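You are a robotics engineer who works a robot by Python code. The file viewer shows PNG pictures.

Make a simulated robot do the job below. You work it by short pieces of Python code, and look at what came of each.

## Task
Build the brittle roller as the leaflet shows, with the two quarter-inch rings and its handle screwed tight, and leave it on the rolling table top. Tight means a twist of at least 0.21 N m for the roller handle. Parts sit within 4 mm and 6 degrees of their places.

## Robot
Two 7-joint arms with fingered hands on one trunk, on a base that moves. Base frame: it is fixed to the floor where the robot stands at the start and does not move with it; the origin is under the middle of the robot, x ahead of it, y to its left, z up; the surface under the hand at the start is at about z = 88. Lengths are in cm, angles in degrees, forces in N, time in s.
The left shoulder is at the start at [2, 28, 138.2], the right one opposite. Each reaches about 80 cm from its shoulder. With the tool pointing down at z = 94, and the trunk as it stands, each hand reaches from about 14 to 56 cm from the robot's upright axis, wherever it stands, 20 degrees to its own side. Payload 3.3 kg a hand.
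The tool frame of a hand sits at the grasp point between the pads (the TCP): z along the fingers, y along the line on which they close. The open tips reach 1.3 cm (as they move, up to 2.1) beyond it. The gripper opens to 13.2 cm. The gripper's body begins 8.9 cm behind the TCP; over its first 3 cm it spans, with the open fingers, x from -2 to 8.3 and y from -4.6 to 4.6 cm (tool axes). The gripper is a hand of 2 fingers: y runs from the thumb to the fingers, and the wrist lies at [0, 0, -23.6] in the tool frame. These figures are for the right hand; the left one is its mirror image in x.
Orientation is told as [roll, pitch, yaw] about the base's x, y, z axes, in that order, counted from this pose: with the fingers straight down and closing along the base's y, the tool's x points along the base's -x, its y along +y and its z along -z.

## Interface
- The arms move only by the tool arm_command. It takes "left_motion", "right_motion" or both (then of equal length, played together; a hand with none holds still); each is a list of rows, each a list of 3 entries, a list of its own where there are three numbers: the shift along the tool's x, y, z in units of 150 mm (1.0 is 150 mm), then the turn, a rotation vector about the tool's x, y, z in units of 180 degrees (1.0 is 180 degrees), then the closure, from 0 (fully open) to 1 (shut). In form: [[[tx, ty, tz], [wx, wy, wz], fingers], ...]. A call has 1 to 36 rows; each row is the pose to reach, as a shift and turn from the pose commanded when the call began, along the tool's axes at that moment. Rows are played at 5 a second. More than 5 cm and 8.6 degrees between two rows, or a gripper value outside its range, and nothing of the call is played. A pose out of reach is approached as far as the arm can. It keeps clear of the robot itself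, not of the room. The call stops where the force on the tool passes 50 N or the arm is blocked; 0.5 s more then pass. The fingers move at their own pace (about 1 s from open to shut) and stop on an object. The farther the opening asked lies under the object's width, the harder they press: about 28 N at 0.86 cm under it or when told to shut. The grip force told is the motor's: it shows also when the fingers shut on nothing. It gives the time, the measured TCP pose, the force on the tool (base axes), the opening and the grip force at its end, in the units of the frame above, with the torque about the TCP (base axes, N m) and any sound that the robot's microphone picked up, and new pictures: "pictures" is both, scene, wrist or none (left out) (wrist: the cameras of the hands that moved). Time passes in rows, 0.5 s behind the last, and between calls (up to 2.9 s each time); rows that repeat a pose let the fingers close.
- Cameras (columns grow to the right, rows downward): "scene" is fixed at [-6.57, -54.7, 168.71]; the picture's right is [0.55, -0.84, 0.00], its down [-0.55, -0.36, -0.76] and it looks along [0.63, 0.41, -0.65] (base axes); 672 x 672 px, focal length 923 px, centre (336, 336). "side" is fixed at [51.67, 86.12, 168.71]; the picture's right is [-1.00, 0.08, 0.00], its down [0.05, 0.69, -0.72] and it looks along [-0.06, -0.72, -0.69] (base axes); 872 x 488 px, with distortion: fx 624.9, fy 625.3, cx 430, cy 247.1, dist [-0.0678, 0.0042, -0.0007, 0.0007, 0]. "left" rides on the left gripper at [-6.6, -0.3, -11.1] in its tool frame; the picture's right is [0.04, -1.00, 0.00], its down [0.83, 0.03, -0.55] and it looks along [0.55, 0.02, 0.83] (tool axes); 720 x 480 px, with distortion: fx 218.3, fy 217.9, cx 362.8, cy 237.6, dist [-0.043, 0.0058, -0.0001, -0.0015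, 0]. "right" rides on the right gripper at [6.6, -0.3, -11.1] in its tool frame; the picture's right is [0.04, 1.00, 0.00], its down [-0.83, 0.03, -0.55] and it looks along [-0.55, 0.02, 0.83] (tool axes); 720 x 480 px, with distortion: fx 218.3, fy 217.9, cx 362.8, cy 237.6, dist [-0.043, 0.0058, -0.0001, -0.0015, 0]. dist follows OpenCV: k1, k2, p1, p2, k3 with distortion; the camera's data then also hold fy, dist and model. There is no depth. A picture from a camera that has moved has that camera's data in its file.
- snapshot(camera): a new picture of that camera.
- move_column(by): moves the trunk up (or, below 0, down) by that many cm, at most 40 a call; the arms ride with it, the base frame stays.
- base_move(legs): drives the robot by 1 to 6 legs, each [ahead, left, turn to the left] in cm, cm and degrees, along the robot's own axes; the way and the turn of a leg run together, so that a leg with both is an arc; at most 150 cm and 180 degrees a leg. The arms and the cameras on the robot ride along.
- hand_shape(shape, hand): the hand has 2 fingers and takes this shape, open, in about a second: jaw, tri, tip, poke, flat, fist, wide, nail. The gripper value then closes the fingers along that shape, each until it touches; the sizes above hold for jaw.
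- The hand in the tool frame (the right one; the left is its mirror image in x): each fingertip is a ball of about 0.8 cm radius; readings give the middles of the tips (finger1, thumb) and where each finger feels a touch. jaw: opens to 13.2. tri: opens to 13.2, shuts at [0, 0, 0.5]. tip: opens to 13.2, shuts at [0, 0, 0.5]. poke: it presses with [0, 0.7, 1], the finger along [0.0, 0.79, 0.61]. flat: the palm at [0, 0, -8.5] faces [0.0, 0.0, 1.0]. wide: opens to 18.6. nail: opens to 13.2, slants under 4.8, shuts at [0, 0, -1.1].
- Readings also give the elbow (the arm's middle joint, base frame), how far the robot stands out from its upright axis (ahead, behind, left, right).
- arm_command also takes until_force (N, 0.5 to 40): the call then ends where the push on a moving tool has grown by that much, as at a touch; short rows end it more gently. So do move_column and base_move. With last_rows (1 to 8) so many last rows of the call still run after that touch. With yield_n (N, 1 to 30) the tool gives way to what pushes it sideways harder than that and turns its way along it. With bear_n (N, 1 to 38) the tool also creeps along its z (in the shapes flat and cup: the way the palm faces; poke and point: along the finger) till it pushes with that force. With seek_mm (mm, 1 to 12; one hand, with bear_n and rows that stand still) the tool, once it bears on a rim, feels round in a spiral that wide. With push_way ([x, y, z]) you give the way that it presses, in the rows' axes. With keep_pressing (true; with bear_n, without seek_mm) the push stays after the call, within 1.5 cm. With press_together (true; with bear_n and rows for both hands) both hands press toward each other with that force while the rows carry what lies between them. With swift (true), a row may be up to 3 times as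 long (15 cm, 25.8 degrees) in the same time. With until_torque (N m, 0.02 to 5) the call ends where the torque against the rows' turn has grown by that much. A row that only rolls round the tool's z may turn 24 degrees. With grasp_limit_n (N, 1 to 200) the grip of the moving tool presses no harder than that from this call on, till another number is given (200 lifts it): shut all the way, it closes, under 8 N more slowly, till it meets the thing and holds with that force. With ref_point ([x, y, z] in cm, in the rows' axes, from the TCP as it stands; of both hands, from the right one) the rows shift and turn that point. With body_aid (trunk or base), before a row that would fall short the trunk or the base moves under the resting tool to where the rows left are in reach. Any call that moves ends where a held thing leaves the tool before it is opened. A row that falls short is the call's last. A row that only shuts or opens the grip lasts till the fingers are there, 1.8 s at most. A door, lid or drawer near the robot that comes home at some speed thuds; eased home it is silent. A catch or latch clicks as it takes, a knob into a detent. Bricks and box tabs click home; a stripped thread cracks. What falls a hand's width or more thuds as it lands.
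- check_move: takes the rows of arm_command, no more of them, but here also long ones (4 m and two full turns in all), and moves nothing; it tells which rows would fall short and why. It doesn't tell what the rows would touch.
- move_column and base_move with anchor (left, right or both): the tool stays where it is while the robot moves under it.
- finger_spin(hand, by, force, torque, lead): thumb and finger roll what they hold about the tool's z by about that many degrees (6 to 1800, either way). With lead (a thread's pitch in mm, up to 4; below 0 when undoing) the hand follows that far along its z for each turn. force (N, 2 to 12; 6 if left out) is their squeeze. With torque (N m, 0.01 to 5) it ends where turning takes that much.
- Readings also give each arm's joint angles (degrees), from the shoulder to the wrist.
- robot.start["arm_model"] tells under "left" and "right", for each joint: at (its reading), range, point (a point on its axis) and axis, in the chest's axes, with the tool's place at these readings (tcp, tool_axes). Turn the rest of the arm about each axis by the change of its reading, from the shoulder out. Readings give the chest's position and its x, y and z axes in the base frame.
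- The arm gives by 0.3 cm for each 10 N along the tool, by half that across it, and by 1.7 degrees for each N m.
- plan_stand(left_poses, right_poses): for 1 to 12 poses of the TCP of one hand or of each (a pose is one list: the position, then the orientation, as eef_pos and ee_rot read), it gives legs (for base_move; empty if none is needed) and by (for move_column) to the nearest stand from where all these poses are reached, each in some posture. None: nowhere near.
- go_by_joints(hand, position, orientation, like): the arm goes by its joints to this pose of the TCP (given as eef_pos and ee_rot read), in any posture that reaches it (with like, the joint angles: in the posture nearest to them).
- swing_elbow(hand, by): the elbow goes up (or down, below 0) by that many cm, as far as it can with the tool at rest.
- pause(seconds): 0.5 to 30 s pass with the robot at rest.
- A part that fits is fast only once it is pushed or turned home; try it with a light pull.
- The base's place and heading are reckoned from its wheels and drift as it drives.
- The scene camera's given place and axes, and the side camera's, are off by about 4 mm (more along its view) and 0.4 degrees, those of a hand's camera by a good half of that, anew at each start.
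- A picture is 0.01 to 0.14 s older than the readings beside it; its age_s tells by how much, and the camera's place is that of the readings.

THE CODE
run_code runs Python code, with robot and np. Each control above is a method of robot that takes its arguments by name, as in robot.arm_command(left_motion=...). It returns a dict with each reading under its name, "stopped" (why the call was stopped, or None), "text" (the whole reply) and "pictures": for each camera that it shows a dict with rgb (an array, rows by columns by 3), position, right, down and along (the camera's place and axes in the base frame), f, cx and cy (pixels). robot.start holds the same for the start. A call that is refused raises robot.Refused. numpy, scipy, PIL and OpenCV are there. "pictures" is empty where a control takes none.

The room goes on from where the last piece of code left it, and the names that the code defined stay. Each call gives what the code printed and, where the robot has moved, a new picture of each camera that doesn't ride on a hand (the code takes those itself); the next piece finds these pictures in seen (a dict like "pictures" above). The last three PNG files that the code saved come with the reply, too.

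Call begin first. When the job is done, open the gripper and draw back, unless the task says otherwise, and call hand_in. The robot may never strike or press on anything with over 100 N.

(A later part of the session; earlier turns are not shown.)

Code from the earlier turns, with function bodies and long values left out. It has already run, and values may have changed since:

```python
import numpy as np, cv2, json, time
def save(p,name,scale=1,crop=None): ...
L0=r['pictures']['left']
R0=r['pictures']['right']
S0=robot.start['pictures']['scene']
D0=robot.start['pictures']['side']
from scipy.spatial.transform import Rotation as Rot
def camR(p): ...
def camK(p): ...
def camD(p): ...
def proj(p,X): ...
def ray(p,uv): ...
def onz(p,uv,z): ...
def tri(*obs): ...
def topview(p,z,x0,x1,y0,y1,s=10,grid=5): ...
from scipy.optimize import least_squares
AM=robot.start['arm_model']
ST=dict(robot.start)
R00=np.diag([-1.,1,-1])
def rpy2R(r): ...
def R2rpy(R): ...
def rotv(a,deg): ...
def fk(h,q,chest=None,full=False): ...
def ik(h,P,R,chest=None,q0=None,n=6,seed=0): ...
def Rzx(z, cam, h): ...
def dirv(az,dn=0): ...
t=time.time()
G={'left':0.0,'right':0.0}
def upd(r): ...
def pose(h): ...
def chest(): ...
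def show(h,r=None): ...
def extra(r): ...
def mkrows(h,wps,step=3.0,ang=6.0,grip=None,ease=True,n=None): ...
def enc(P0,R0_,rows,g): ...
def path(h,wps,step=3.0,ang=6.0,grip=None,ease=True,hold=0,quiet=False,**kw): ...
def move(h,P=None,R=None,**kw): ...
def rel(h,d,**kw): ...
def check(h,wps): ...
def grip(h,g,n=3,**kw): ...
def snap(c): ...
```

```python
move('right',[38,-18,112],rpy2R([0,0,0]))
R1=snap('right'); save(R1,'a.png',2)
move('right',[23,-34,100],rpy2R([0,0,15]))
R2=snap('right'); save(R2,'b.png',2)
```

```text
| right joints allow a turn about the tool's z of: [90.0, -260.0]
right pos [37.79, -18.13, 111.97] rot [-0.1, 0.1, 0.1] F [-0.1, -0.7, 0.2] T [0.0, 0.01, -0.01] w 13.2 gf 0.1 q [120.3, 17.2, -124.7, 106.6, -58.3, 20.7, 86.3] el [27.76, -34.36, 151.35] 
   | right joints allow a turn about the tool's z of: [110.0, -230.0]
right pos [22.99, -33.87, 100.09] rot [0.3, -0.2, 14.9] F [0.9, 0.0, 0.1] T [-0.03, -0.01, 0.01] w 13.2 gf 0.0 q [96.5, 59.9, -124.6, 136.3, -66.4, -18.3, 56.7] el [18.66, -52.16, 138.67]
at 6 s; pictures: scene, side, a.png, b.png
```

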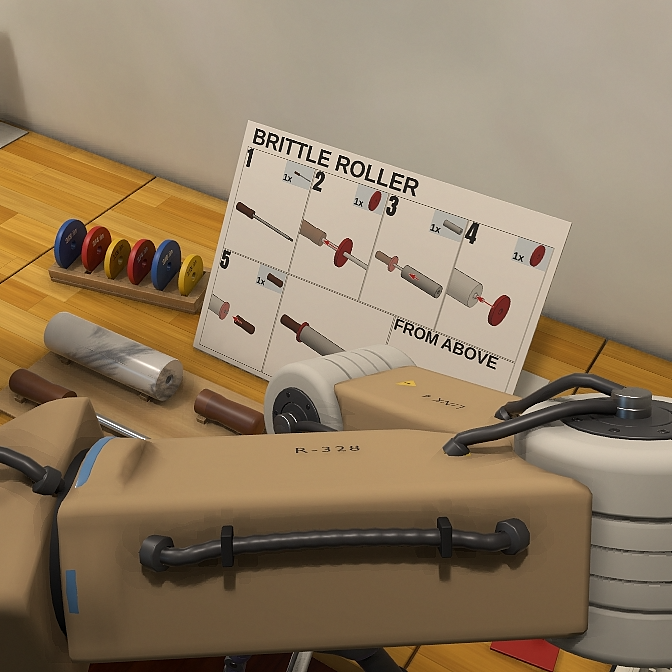

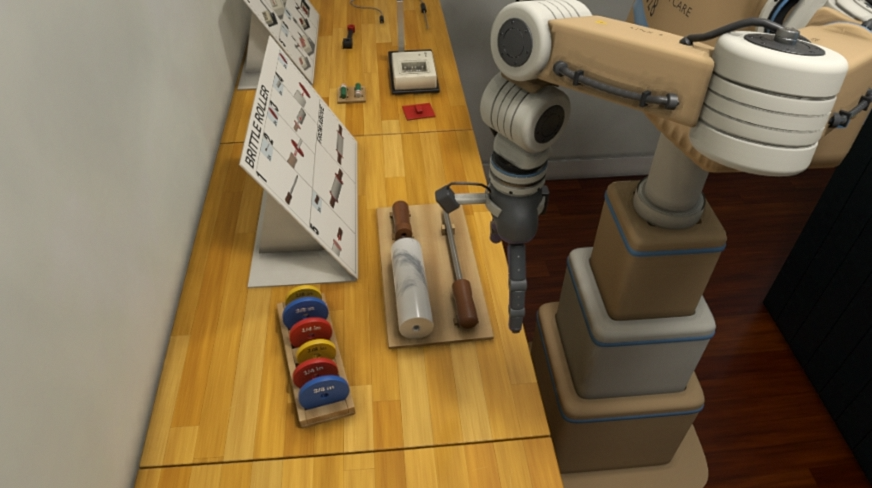

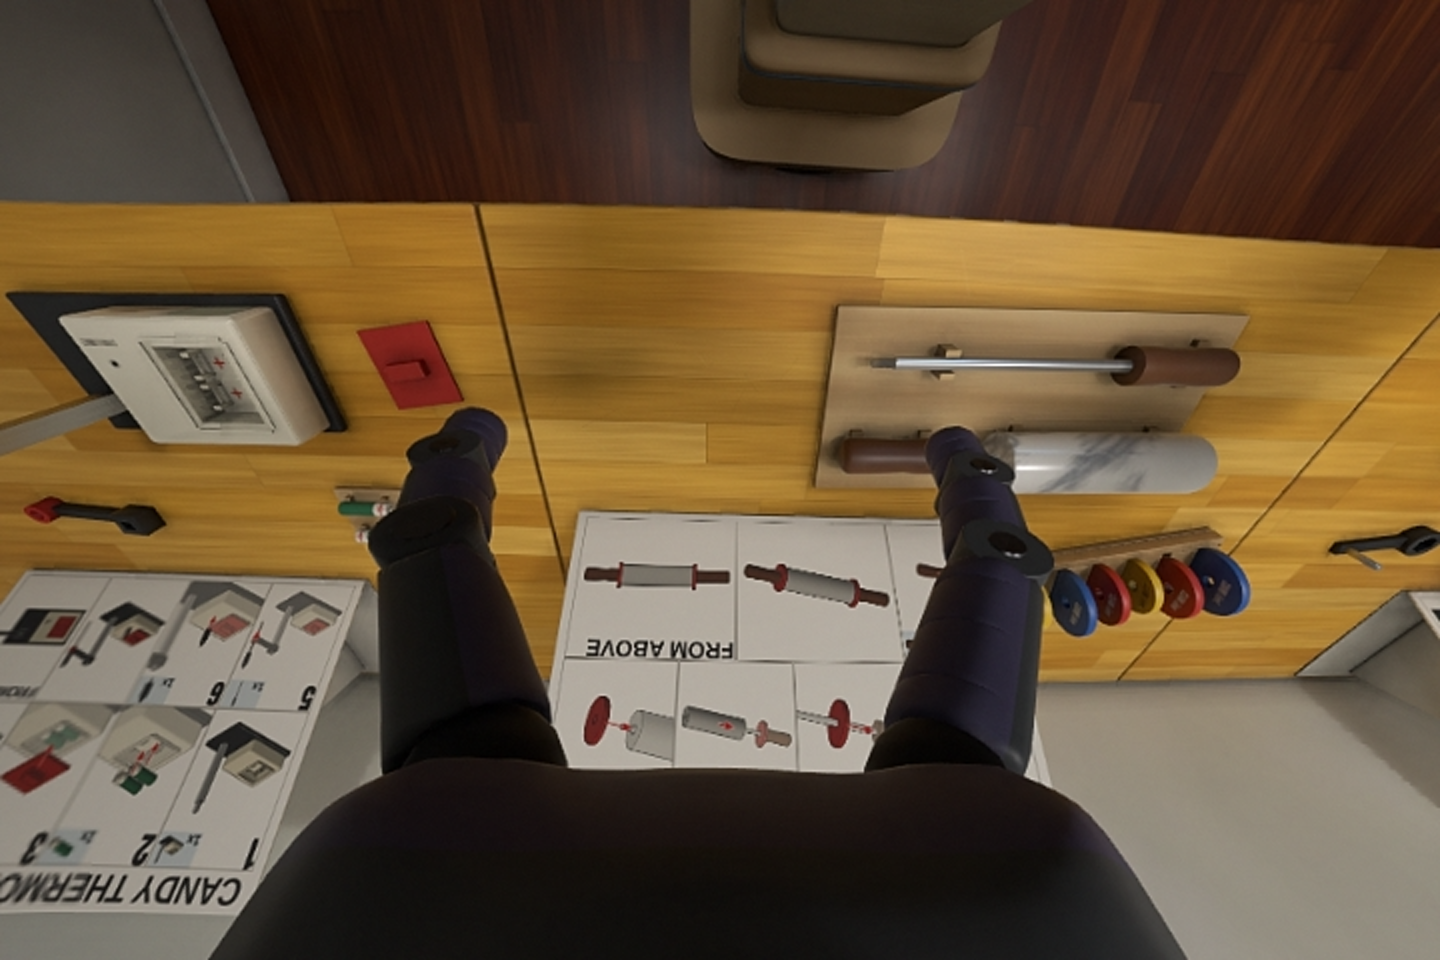

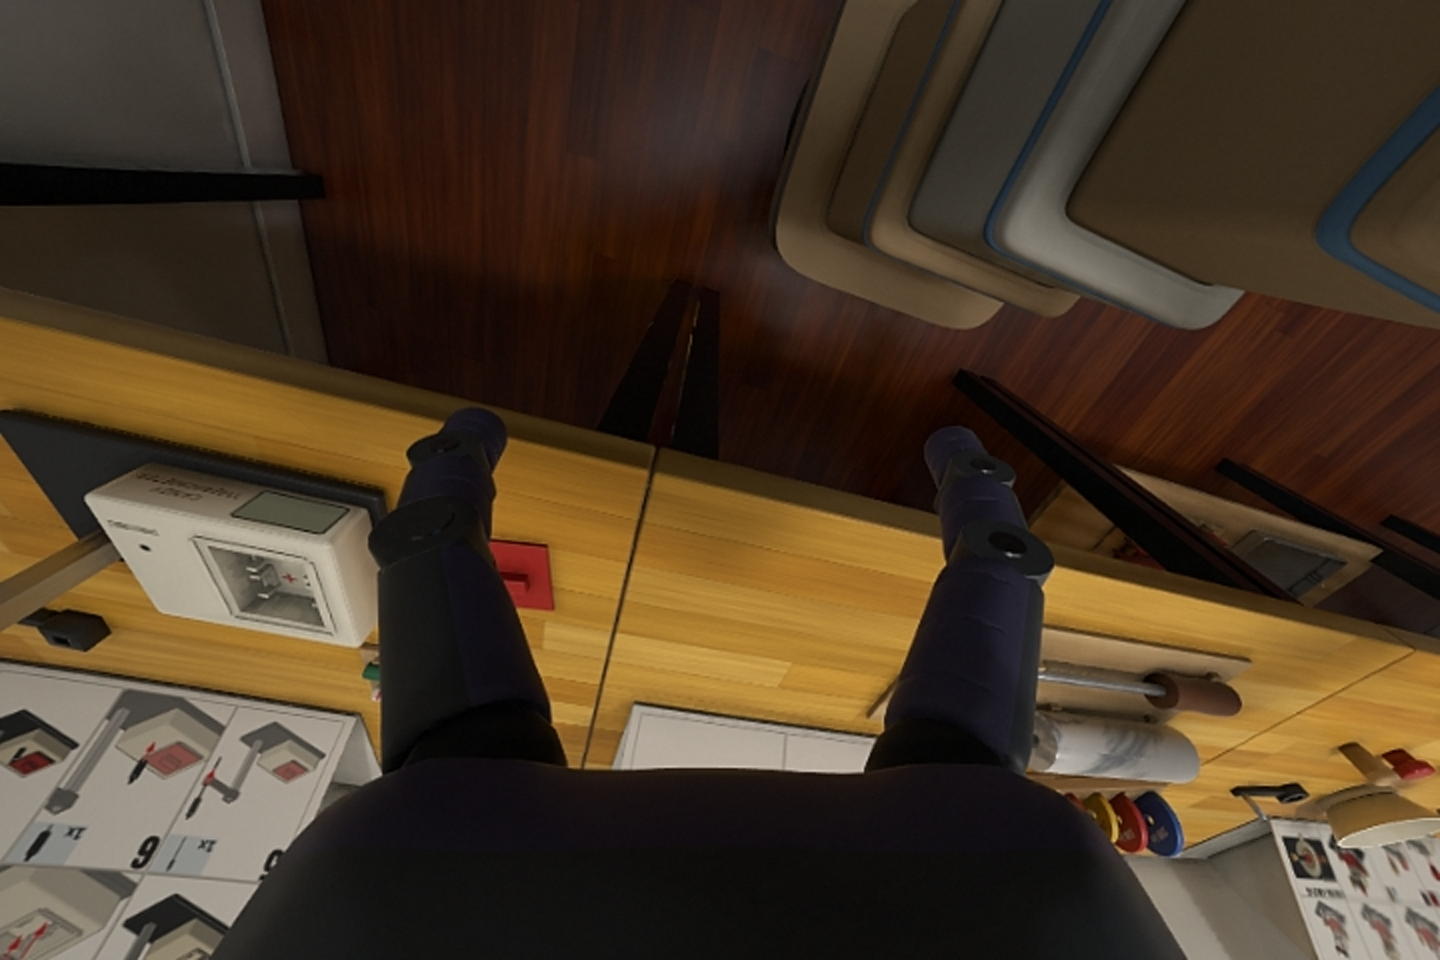

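```python
for uv in [(338,141),(348,143),(359,146),(480,186),(477,191)]: print(uv,onz(R2,uv,0))
# column corners front right
print('sec2 top',tri((R2,(497,113)),(D0,(568,255))))
print('sec3 top',tri((R2,(662,120)),(D0,(607,187))))
print('sec1 top',tri((R2,(436,120)),(D0,(540,305)),(R1,(375,32))))
print('base',tri((R2,(392,125)),(R1,(353,73))))
print(ST['stands out'],ST['chest position'],ST['robot x, y, heading'])
save(topview(R1,90.3,30,75,-15,45,20),'a.png')
save(topview(L0,90.3,30,75,-15,45,20),'b.png')
```

```text
(338, 141) [ 37.91 -40.99   0.  ]
(348, 143) [ 37.38 -36.22   0.  ]
(359, 146) [ 37.14 -30.81   0.  ]
(480, 186) [36.88 36.97  0.  ]
(477, 191) [39.85 37.    0.  ]
sec2 top (array([ 12.14, -12.6 ,  68.35]), [array([-0.9,  1. ]), array([ 0.8, -0.1])])
sec3 top (array([ 9.2 , -9.3 , 90.31]), [array([11.1, -7.1]), array([-3.4,  1.1])])
sec1 top (array([ 16.13, -15.68,  47.6 ]), [array([ 0.1, -0.1]), array([-2. ,  0.2]), array([ 0.3, -2.4])])
base (array([ 23.15, -22.15,  18.38]), [array([-1.4,  1.1]), array([ 1. , -1.6])])
[47.5, 28.0, 54.2, 58.9] [0.58, -0.08, 138.6] [-0.15, 0.33, -0.1]
at 6 s; pictures: a.png, b.png
```

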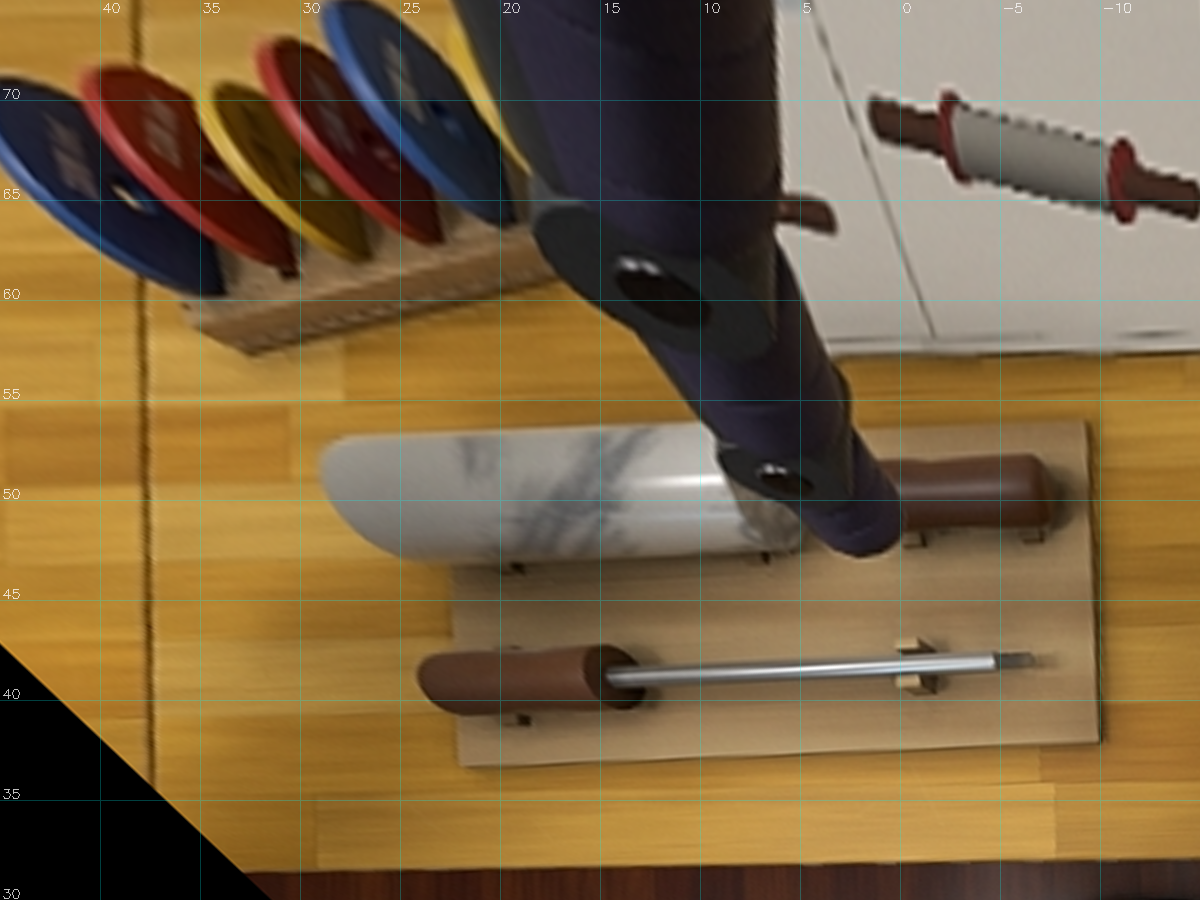

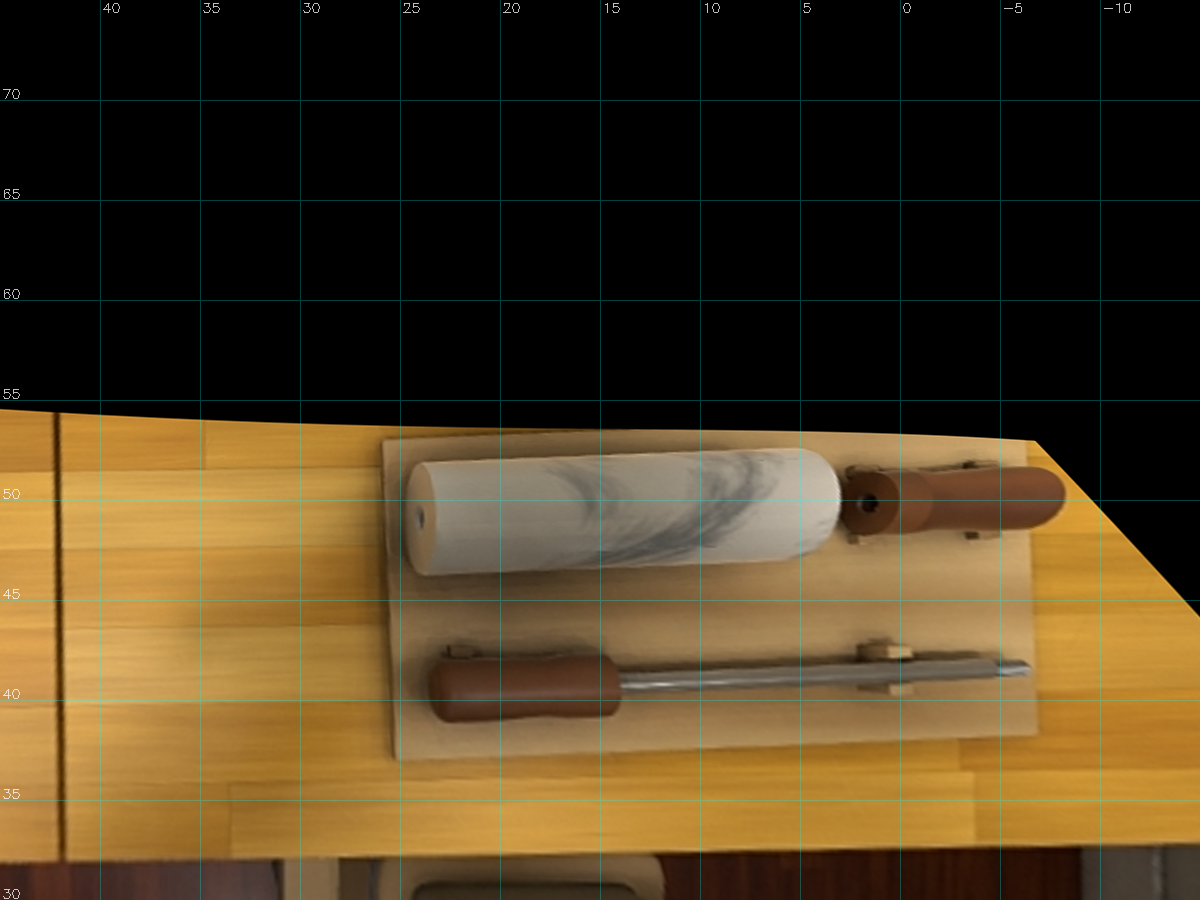

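```python
move('right',[36,-24,112],rpy2R([0,0,0]),quiet=True)
ims=[];CAL=[]
for g in [0.2,0.35,0.5,0.65,0.75,0.85,1.0]:
    r=upd(robot.arm_command(right_motion=[[[0,0,0],[0,0,0],g]]*2,left_motion=[[[0,0,0],[0,0,0],g]]*2))
    print(g,r['right_grip_width'],r['right_fingertips'],r['right_grasp_force'],'|',r['left_grip_width'],r['left_fingertips'])
    CAL.append((g,r['right_grip_width']))
    if g in(0.35,0.75,1.0): ims.append(snap('right')['rgb'][120:440,200:520])
G['left']=G['right']=1.0
save(np.hstack(ims),'a.png',2)
```

```text
0.2 10.19 [[-0.02, 6.01, 0.47], [-0.05, -6.1, 0.48]] 0.0 | 10.51 [[-0.09, 6.13, 0.52], [0.02, -6.13, 0.51]]
0.35 8.57 [[0.0, 5.09, 0.42], [-0.07, -5.07, 0.34]] 0.1 | 8.53 [[-0.04, 5.03, 0.54], [0.0, -5.09, 0.48]]
0.5 6.54 [[0.07, 3.97, 0.61], [0.01, -4.17, 0.51]] 0.1 | 6.53 [[-0.01, 3.95, 0.46], [-0.03, -4.08, 0.52]]
0.65 4.6 [[-0.05, 2.96, 0.47], [0.0, -3.05, 0.45]] 0.1 | 4.64 [[0.0, 3.05, 0.45], [-0.03, -3.08, 0.52]]
0.75 3.26 [[0.03, 2.38, 0.52], [-0.05, -2.52, 0.42]] 0.0 | 3.3 [[-0.07, 2.38, 0.53], [-0.04, -2.4, 0.39]]
0.85 1.89 [[0.07, 1.71, 0.43], [0.02, -1.83, 0.46]] 0.1 | 1.81 [[-0.04, 1.75, 0.45], [-0.03, -1.77, 0.53]]
1.0 0.01 [[-0.07, 0.74, 0.5], [-0.03, -0.45, 0.4]] 28.3 | 0.0 [[0.01, 0.45, 0.62], [-0.01, -0.55, 0.36]]
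at 20 s; pictures: scene, side, a.png
```

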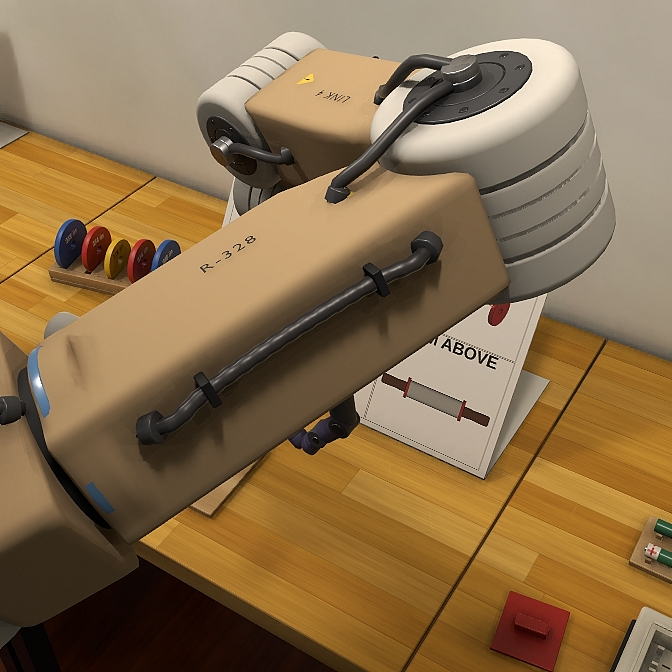

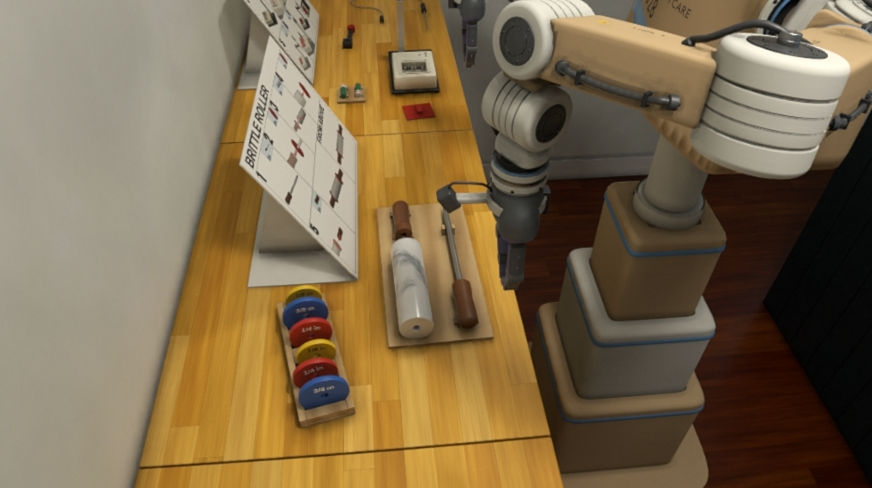

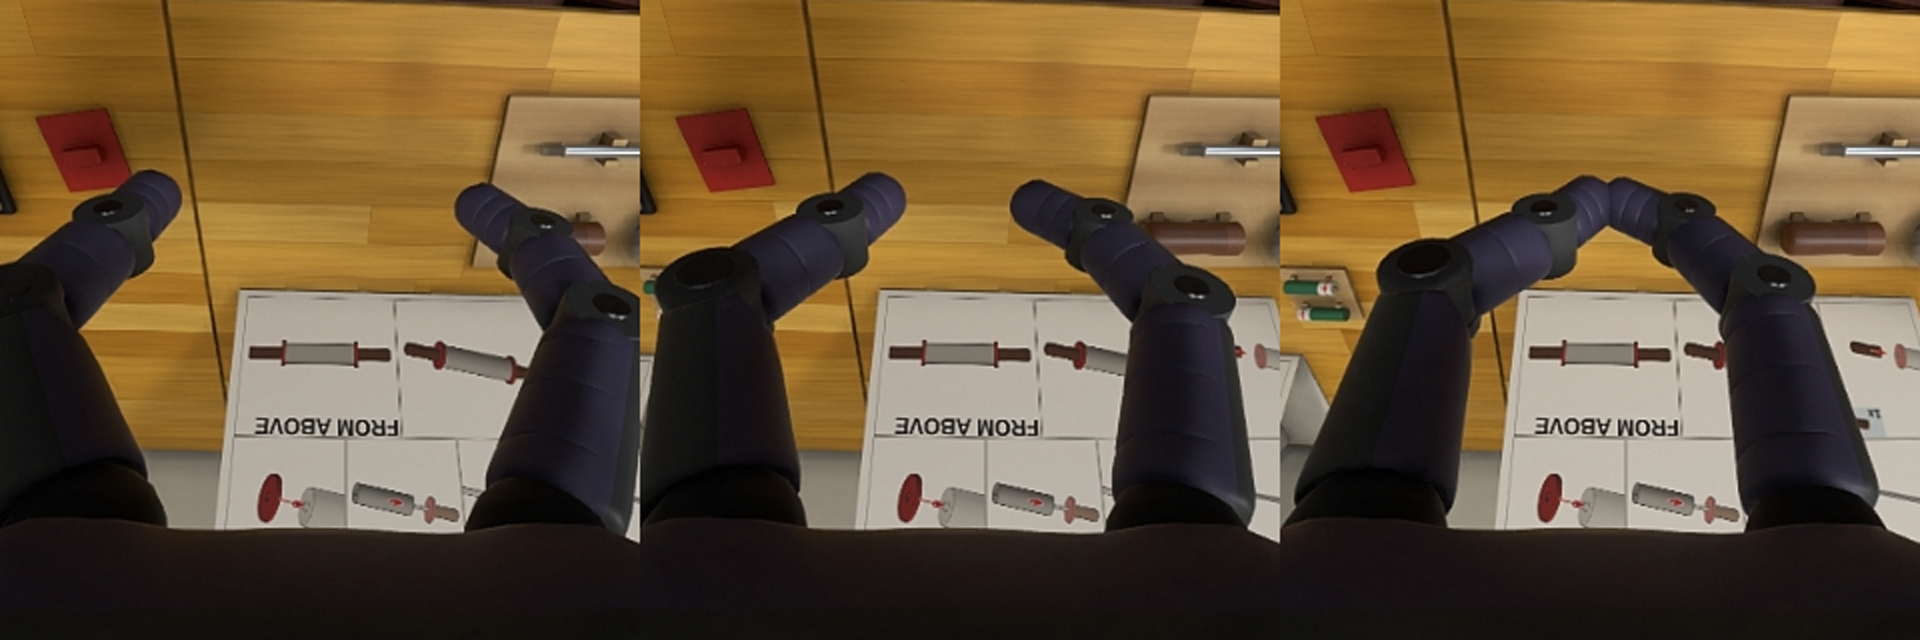

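```python
def toolview(p,h,xoff=0,s=25,yr=(-9,9),zr=(-9,4),PR=None):
    P,R=pose(h) if PR is None else PR
    zs=np.arange(zr[1],zr[0],-1/s); ys=np.arange(yr[0],yr[1],1/s)
    X=np.stack(np.broadcast_arrays(xoff,ys[None,:],zs[:,None]),-1)@R.T+P
    uv=proj(p,X).astype(np.float32); im=cv2.remap(p['rgb'],uv[...,0],uv[...,1],cv2.INTER_CUBIC); ov=im.copy()
    for z in range(int(np.ceil(zr[0])),int(zr[1])+1):
        v=int(round((zr[1]-z)*s)); cv2.line(ov,(0,v),(im.shape[1],v),(0,255,255) if z else (255,0,0),1); cv2.putText(im,'%g'%z,(2,v-2),0,0.4,(255,255,255),1)
    for y in range(int(np.ceil(yr[0])),int(yr[1])+1):
        u=int(round((y-yr[0])*s)); cv2.line(ov,(u,0),(u,im.shape[0]),(0,255,255) if y else (255,0,0),1); cv2.putText(im,'%g'%y,(u+2,12),0,0.4,(255,255,255),1)
    return cv2.addWeighted(im,0.75,ov,0.25,0)
ims=[]
for g in [1.0,0.76,0.55,0.44]:
    r=upd(robot.arm_command(right_motion=[[[0,0,0],[0,0,0],g]]*2)); G['right']=g
    ims.append(toolview(snap('right'),'right',0,35))
save(np.vstack([np.hstack(ims[:2]),np.hstack(ims[2:])]),'a.png')
ims=[]
for sh in ['tri','tip','wide']:
    r=upd(robot.hand_shape(shape=sh,hand='right'))
    for g in [0.6,0.8]:
        r=upd(robot.arm_command(right_motion=[[[0,0,0],[0,0,0],g]]*2)); G['right']=g; print(sh,g,r['right_grip_width'],r['right_fingertips'])
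        ims.append(toolview(snap('right'),'right',0,28))
save(np.hstack([np.vstack(ims[i:i+2]) for i in (0,2,4)]),'b.png')
r=upd(robot.hand_shape(shape='jaw',hand='right')); G['right']=0
```

```text
tri 0.6 4.98 [[0.0, 3.13, 0.45], [-0.01, -3.4, 0.34]]
tri 0.8 2.63 [[-0.01, 1.92, 0.58], [-0.01, -2.13, 0.48]]
tip 0.6 5.27 [[0.04, 3.35, 0.46], [0.02, -3.43, 0.48]]
tip 0.8 2.7 [[-0.04, 2.03, 0.53], [0.02, -2.07, 0.42]]
wide 0.6 7.37 [[0.04, 4.54, 0.52], [-0.06, -4.63, 0.51]]
wide 0.8 3.66 [[-0.04, 2.49, 0.52], [0.06, -2.5, 0.54]]
at 38 s; pictures: scene, side, a.png, b.png
```

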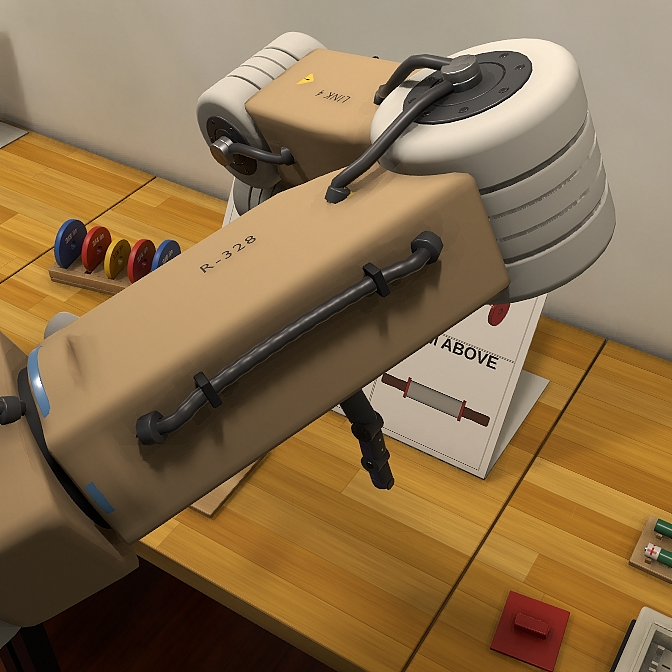

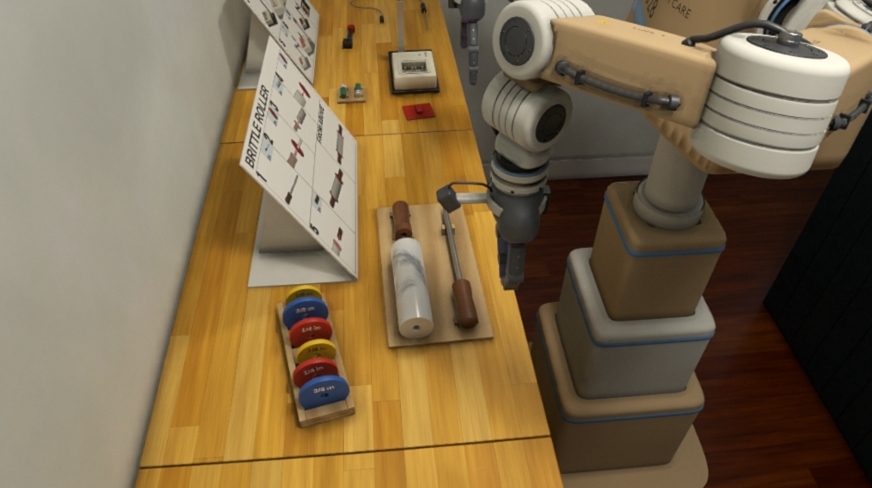

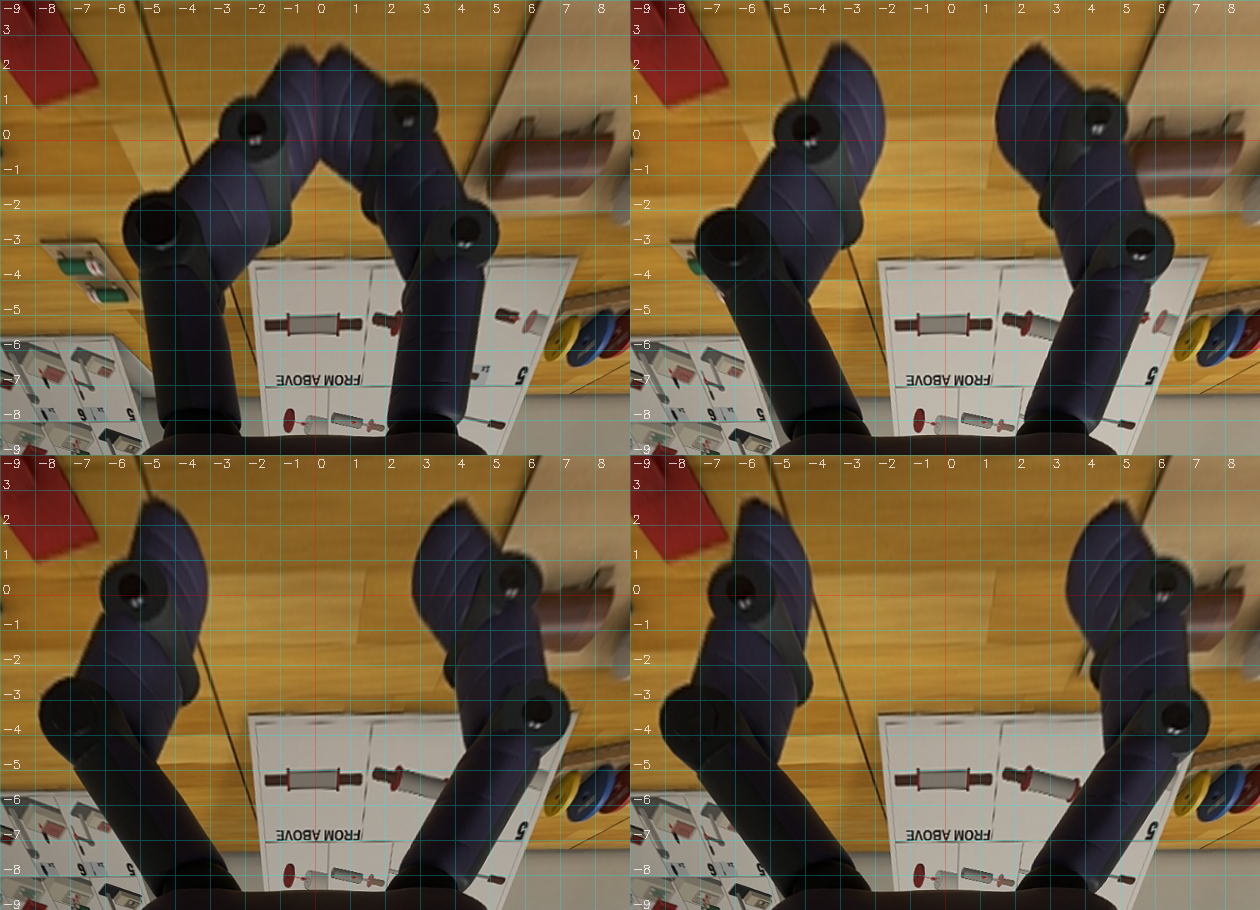

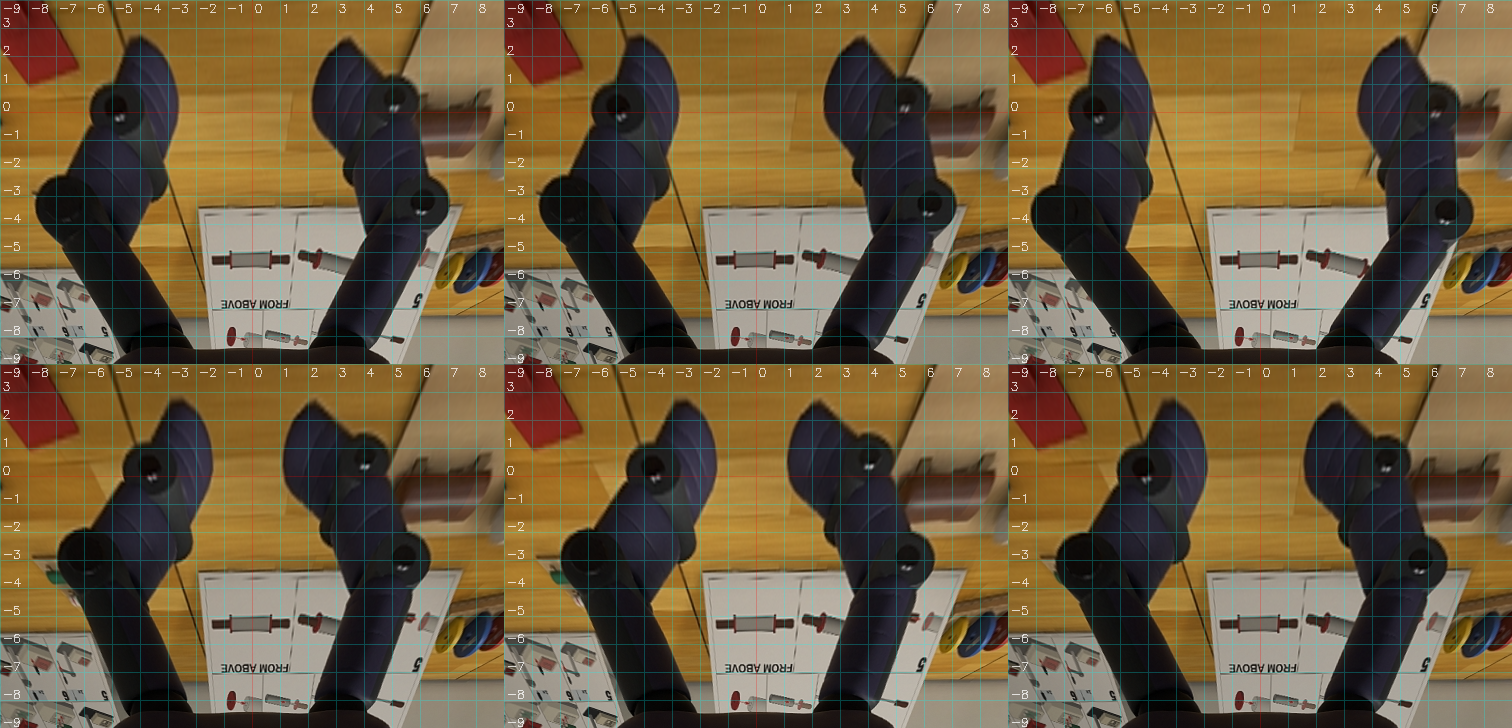

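```python
def fastfk(h):
    m=AM[h]; pts=np.array(m['point']); ax=np.array(m['axis']); ax/=np.linalg.norm(ax,axis=1)[:,None]; at=np.array(m['at'])
    K=np.array([[[0,-a[2],a[1]],[a[2],0,-a[0]],[-a[1],a[0],0]] for a in ax]); K2=K@K; tcp=np.array(m['tcp']); TA=np.array(m['tool_axes']).T
    def f(q):
        th=np.radians(q-at); Rs=np.eye(3)+np.sin(th)[:,None,None]*K+(1-np.cos(th))[:,None,None]*K2
        R=np.eye(3);t=np.zeros(3);ps=np.zeros((7,3));As=np.zeros((7,3))
        for i in range(7):
            ps[i]=R@pts[i]+t; As[i]=R@ax[i]; t=t+R@(pts[i]-Rs[i]@pts[i]); R=R@Rs[i]
        return R@tcp+t,R@TA,ps,As
    return f
FK={h:fastfk(h) for h in AM}
def ik1(h,P,R,q,it=60):
    rg=np.array(AM[h]['range']); mid=rg.mean(1); half=(rg[:,1]-rg[:,0])/2; q=np.array(q,float)
    for k in range(it):
        p,r,ps,As=FK[h](q); e=np.r_[P-p,Rot.from_matrix(R@r.T).as_rotvec()*30]
        J=np.vstack([np.cross(As,p-ps).T,As.T*30])*np.pi/180
        Ji=J.T@np.linalg.inv(J@J.T+1e-3*np.eye(6)); u=(q-mid)/half
        dq=Ji@e+(np.eye(7)-Ji@J)@(-8*u**5)*(k<it-8)
        dq*=min(1,15/np.abs(dq).max()); q=np.clip(q+dq,rg[:,0],rg[:,1])
    return np.linalg.norm(e),np.min(half-abs(q-mid)),q,ps
def ik(h,P,R,ch=None,n=6,q0=None):
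    c,C=ch or chest(); Pl=C.T@(np.array(P,float)-c); Rl=C.T@R; rs=np.random.RandomState(1); rg=np.array(AM[h]['range']); out=[]
    for k in range(n):
        s=q0 if(q0 is not None and k==0) else rg.mean(1)+(rg[:,1]-rg[:,0])/2*rs.uniform(-.7,.7,7)
        e,m,q,ps=ik1(h,Pl,Rl,s); out.append((e,m,q,c+ps@C.T))
    out.sort(key=lambda a:(a[0]>0.1,-a[1] if a[0]<=0.1 else a[0])); return out
def stand(bx,by,hd,z): return (np.array([bx,by,z])+rotv([0,0,1],hd)@[0.7,0,0],rotv([0,0,1],hd))
UP=np.array([0,0,1.]);DN=-UP
def evalstand(ch,A,waz=-75,haz=55,tilt=15):
    T=[('hold','right',[A[0],A[1],93.5],Rzx(dirv(haz,10),UP,'right'))]
    for nm,cam in(('dn',DN),('up',UP)):
        for z in(97.4,108,121,131): T.append(('side%s%g'%(nm,z),'left',[A[0],A[1],z],Rzx(dirv(waz,tilt),cam,'left')))
    T.append(('top','left',[A[0],A[1],127],Rzx(DN,[0,1,0],'left')))
    for nm,P,a in(('ringA',[63.7,31.5,92.5],104),('ringB',[65.7,23.8,92.5],104),('barrel',[49.4,15,91.5],92),('rod',[41.2,8,91],92),('handle',[50.3,-3,91],92)):
        z=DN*np.cos(np.radians(tilt))+dirv(a)*np.sin(np.radians(tilt))
        T.append((nm,'left',P,Rzx(z,dirv(a),'left')))
    for nm,h,P,R in T:
        o=ik(h,P,R,ch,5)[0]; print('%-10s e%.2f m%4.0f'%(nm,o[0],o[1]),np.round(o[2]),'el',np.round(o[3][3]),'j5',np.round(o[3][4]))
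t=time.time(); evalstand(stand(6,0,-28,132),(43,-18)); print(time.time()-t)
```

```text
hold       e0.00 m  33 [ 34.  15. -46.  55. -51.  27.  98.] el [  8. -39. 109.] j5 [ 26. -41. 102.]
sidedn97.4 e0.00 m  38 [ 28.  34. -81. 106.  19. -18. -53.] el [ 39.  30. 110.] j5 [ 37.  11. 104.]
sidedn108  e0.00 m  19 [ 20.  31. -51. 125.  -8. -36. -50.] el [ 37.  30. 108.] j5 [ 38.  11. 112.]
sidedn121  e0.00 m   7 [ 63.  38. -64. 137. -34. -49.   5.] el [ 48.  27. 122.] j5 [ 41.  10. 129.]
sidedn131  e0.00 m   7 [ 99.  37. -72. 137. -52. -38.  44.] el [ 50.  26. 137.] j5 [ 39.   9. 141.]
sideup97.4 e0.00 m  37 [ -2.  14. -29. 106. -20. -18. 104.] el [ 25.  28. 104.] j5 [ 36.  11. 103.]
sideup108  e0.00 m  20 [  2.   9. -19. 124. -39. -38. 119.] el [ 26.  25. 103.] j5 [ 38.  11. 112.]
sideup121  e0.00 m   0 [ 19. -23. -31. 137.  76. -98.   4.] el [ 25.   7. 108.] j5 [ 31.   1. 126.]
sideup131  e0.00 m   6 [  44.  -10.  -37.  137.   63. -109.   44.] el [ 37.   8. 113.] j5 [ 33.   2. 132.]
top        e0.00 m   1 [ 143.  -22. -141.   57.  -44.   79.   28.] el [ 30.   4. 152.] j5 [ 37. -15. 152.]
ringA      e0.00 m  23 [ 86.   5. 112.  67.  61.  18.  57.] el [ 49.  15. 129.] j5 [ 64.  25. 122.]
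ringB      e0.00 m  21 [ 86.   2. 115.  54.  63.  25.  72.] el [ 48.  13. 129.] j5 [ 66.  19. 122.]
barrel     e0.00 m  10 [  92.   34. -122.  104.  -74.   -3.   10.] el [ 50.  24. 132.] j5 [ 50.   7. 121.]
rod        e0.00 m  13 [  91.   16. -123.  111.  -71.   -2.   33.] el [ 49.  15. 131.] j5 [ 42.  -0. 121.]
handle     e0.00 m   8 [  87.   -3. -123.   58.  -76.   15.    2.] el [ 45.   7. 129.] j5 [ 49. -11. 120.]
1.5448765754699707
at 38 s; pictures: none, as the robot has not moved
```

```python
def marg(h,P,R,ch,q0):
    o=ik(h,P,R,ch,2,np.array(q0,float))[0]
    return (-10*o[0]-1 if o[0]>0.1 else o[1]),o[2]
def score(bx,by,hd,A,haz=60,waz=-75,zs=(128,134,140,146)):
    res={}
    for z in zs:
        ch=stand(bx,by,hd,z)
        mh=marg('right',[A[0],A[1],93.5],Rzx(dirv(haz,10),UP,'right'),ch,[34,15,-46,55,-51,27,98])[0]
        if mh<0: continue
        ms=min(marg('left',[A[0],A[1],zz],Rzx(dirv(waz,15),DN,'left'),ch,[50,34,-70,120,-20,-30,-20])[0] for zz in(97.4,121,130))
        mt=marg('left',[A[0],A[1],127.5],Rzx(DN,[0,1,0],'left'),ch,[143,-10,-130,57,-50,60,28])[0]
        zt=DN*np.cos(np.radians(15))+dirv(104)*np.sin(np.radians(15))
        mr=marg('left',[65.7,23.8,92.5],Rzx(zt,dirv(104),'left'),ch,[80,10,-110,50,-60,10,0])[0]
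        res[z]=np.round([mh,ms,mt,mr]).astype(int).tolist()
    return res
t=time.time()
for bx,by,hd in[(8,0,-15),(8,-3,-20),(12,0,-10),(10,-3,-15),(14,-3,-5),(6,-4,-25)]:
    for A in[(43,-14),(40,-15)]:
        print((bx,by,hd),A,score(bx,by,hd,A))
print(time.time()-t)
```

```text
(8, 0, -15) (43, -14) {128: [37, 10, -26, -61], 134: [39, 10, -31, 18], 140: [41, 10, -24, 10]}
(8, 0, -15) (40, -15) {128: [38, 6, -32, -61], 134: [40, 6, -36, 18], 140: [41, 7, -30, 10], 146: [26, 11, -24, -27]}
(8, -3, -20) (43, -14) {128: [37, -6, 4, 4], 134: [39, -6, 8, 11], 140: [35, 0, 12, 20]}
(8, -3, -20) (40, -15) {128: [37, -41, 4, 4], 134: [39, -40, 8, 11], 140: [40, -30, 10, 20], 146: [16, 1, 11, -6]}
(12, 0, -10) (43, -14) {128: [40, 8, -48, 8], 134: [43, 8, -53, -32], 140: [44, 9, -52, 19], 146: [37, 12, -52, -16]}
(12, 0, -10) (40, -15) {128: [35, 5, -52, 8], 134: [44, 5, -58, -32], 140: [44, 6, -60, 19], 146: [44, 10, -63, -16]}
(10, -3, -15) (43, -14) {128: [39, 1, 1, 5], 134: [41, 1, 3, 10], 140: [42, 2, 6, 20], 146: [25, 6, 7, -8]}
(10, -3, -15) (40, -15) {128: [40, -21, 1, 5], 134: [42, -21, 3, 10], 140: [43, -11, 5, 20], 146: [33, 3, 5, -8]}
(14, -3, -5) (43, -14) {128: [31, 4, -33, 8], 134: [46, 5, -35, -28], 140: [49, 5, -33, 19], 146: [44, 9, -34, -16]}
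(14, -3, -5) (40, -15) {128: [27, 1, -34, 8], 134: [43, 1, -38, -28], 140: [50, 2, -39, 19], 146: [47, 6, -46, -16]}
(6, -4, -25) (43, -14) {128: [36, -38, 10, 4], 134: [33, -37, 17, 9], 140: [24, -28, 18, 20]}
(6, -4, -25) (40, -15) {128: [36, -79, 10, 4], 134: [38, -78, 16, 9], 140: [30, -68, 19, 20]}
11.956218957901001
at 38 s; pictures: none, as the robot has not moved
```

```python
t=time.time()
for bx,by,hd in[(6,-4,-25),(8,-3,-22),(4,-3,-27)]:
    for A in[(44,-14),(47,-14)]:
        for waz in(-90,-105):
            print((bx,by,hd),A,waz,score(bx,by,hd,A,55,waz,(132,138,142)))
print(time.time()-t)
```

```text
(6, -4, -25) (44, -14) -90 {132: [34, 10, 14, 6], 138: [28, 10, 17, 19], 142: [10, 11, 18, 20]}
(6, -4, -25) (44, -14) -105 {132: [34, 25, 14, 6], 138: [28, 24, 17, 19], 142: [10, 25, 18, 20]}
(6, -4, -25) (47, -14) -90 {132: [30, 17, 11, 6], 138: [22, 16, 17, 19]}
(6, -4, -25) (47, -14) -105 {132: [30, 32, 11, 6], 138: [22, 31, 17, 19]}
(8, -3, -22) (44, -14) -90 {132: [39, 10, 9, 6], 138: [35, 10, 13, 15], 142: [29, 11, 15, 21]}
(8, -3, -22) (44, -14) -105 {132: [39, 25, 9, 6], 138: [35, 24, 13, 15], 142: [29, 25, 15, 21]}
(8, -3, -22) (47, -14) -90 {132: [36, 17, 6, 6], 138: [30, 16, 11, 15], 142: [15, 18, 14, 21]}
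(8, -3, -22) (47, -14) -105 {132: [36, 32, 6, 6], 138: [30, 31, 11, 15], 142: [15, 33, 14, 21]}
(4, -3, -27) (44, -14) -90 {132: [30, 13, 13, 12], 138: [22, 13, 17, 20]}
(4, -3, -27) (44, -14) -105 {132: [30, 28, 13, 12], 138: [22, 27, 17, 20]}
(4, -3, -27) (47, -14) -90 {132: [24, 20, 4, 12]}
(4, -3, -27) (47, -14) -105 {132: [24, 36, 4, 12]}
6.934300899505615
at 38 s; pictures: none, as the robot has not moved
```

```python
grip('left',0.0,2)
r=upd(robot.base_move(legs=[[7,-3.8,0],[0,0,-23]])); print(r['text'])
L1=snap('left'); save(L1,'a.png',2)
```

```text
| left joints allow a turn about the tool's z of: [50.0, -290.0]
left pos [38.07, 33.47, 112.34] rot [-0.1, 0.0, -0.1] F [-0.4, 0.3, 0.4] T [-0.01, -0.01, -0.01] w 13.2 gf 0.0 q [109.1, 46.6, -107.0, 104.9, -83.7, 11.6, -123.0] el [23.33, 47.1, 144.75] 
   tips [[-0.02, 7.42, 0.61], [0.03, -7.55, 0.5]]
time_s: 41.8
left_eef_pos: [54.93, 12.45, 112.46]
left_ee_rot: [-0.2, 0.1, -22.5]
left_contact_force: [0.3, 0.2, 0.6]
left_ft_torque: [0.0, 0.0, 0.0]
left_grip_width: 13.13
left_grasp_force: 0.1
left_shape: jaw
left_fingertips: [[-0.02, 7.42, 0.61], [0.0, -7.47, 0.47]]
left_joint angles: [109.1, 46.6, -107.0, 104.9, -83.7, 11.6, -122.9]
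left_elbow: [46.53, 31.08, 144.78]
right_eef_pos: [30.77, -39.77, 111.81]
right_ee_rot: [-0.2, 0.1, -22.6]
right_contact_force: [-1.0, 0.1, 0.0]
right_ft_torque: [0.01, -0.02, -0.02]
right_grip_width: 13.18
right_grasp_force: 0.0
right_shape: jaw
right_fingertips: [[-0.05, 7.42, 0.5], [0.06, -7.59, 0.52]]
right_joint angles: [113.6, 32.6, -114.0, 113.9, -72.3, 13.6, 79.3]
right_elbow: [15.28, -52.14, 148.02]
trunk travel left (down, up): [-66.5, 9.6]
robot x, y, heading: [6.69, -3.33, -22.9]
stands out: [47.3, 29.5, 54.4, 48.2]
chest position: [7.41, -3.91, 138.36]
chest axes: [[0.9232, -0.3844, -0.0051], [0.3844, 0.9232, -0.0008], [0.005, -0.0013, 1.0]]
at 42 s; pictures: scene, side, a.png
```

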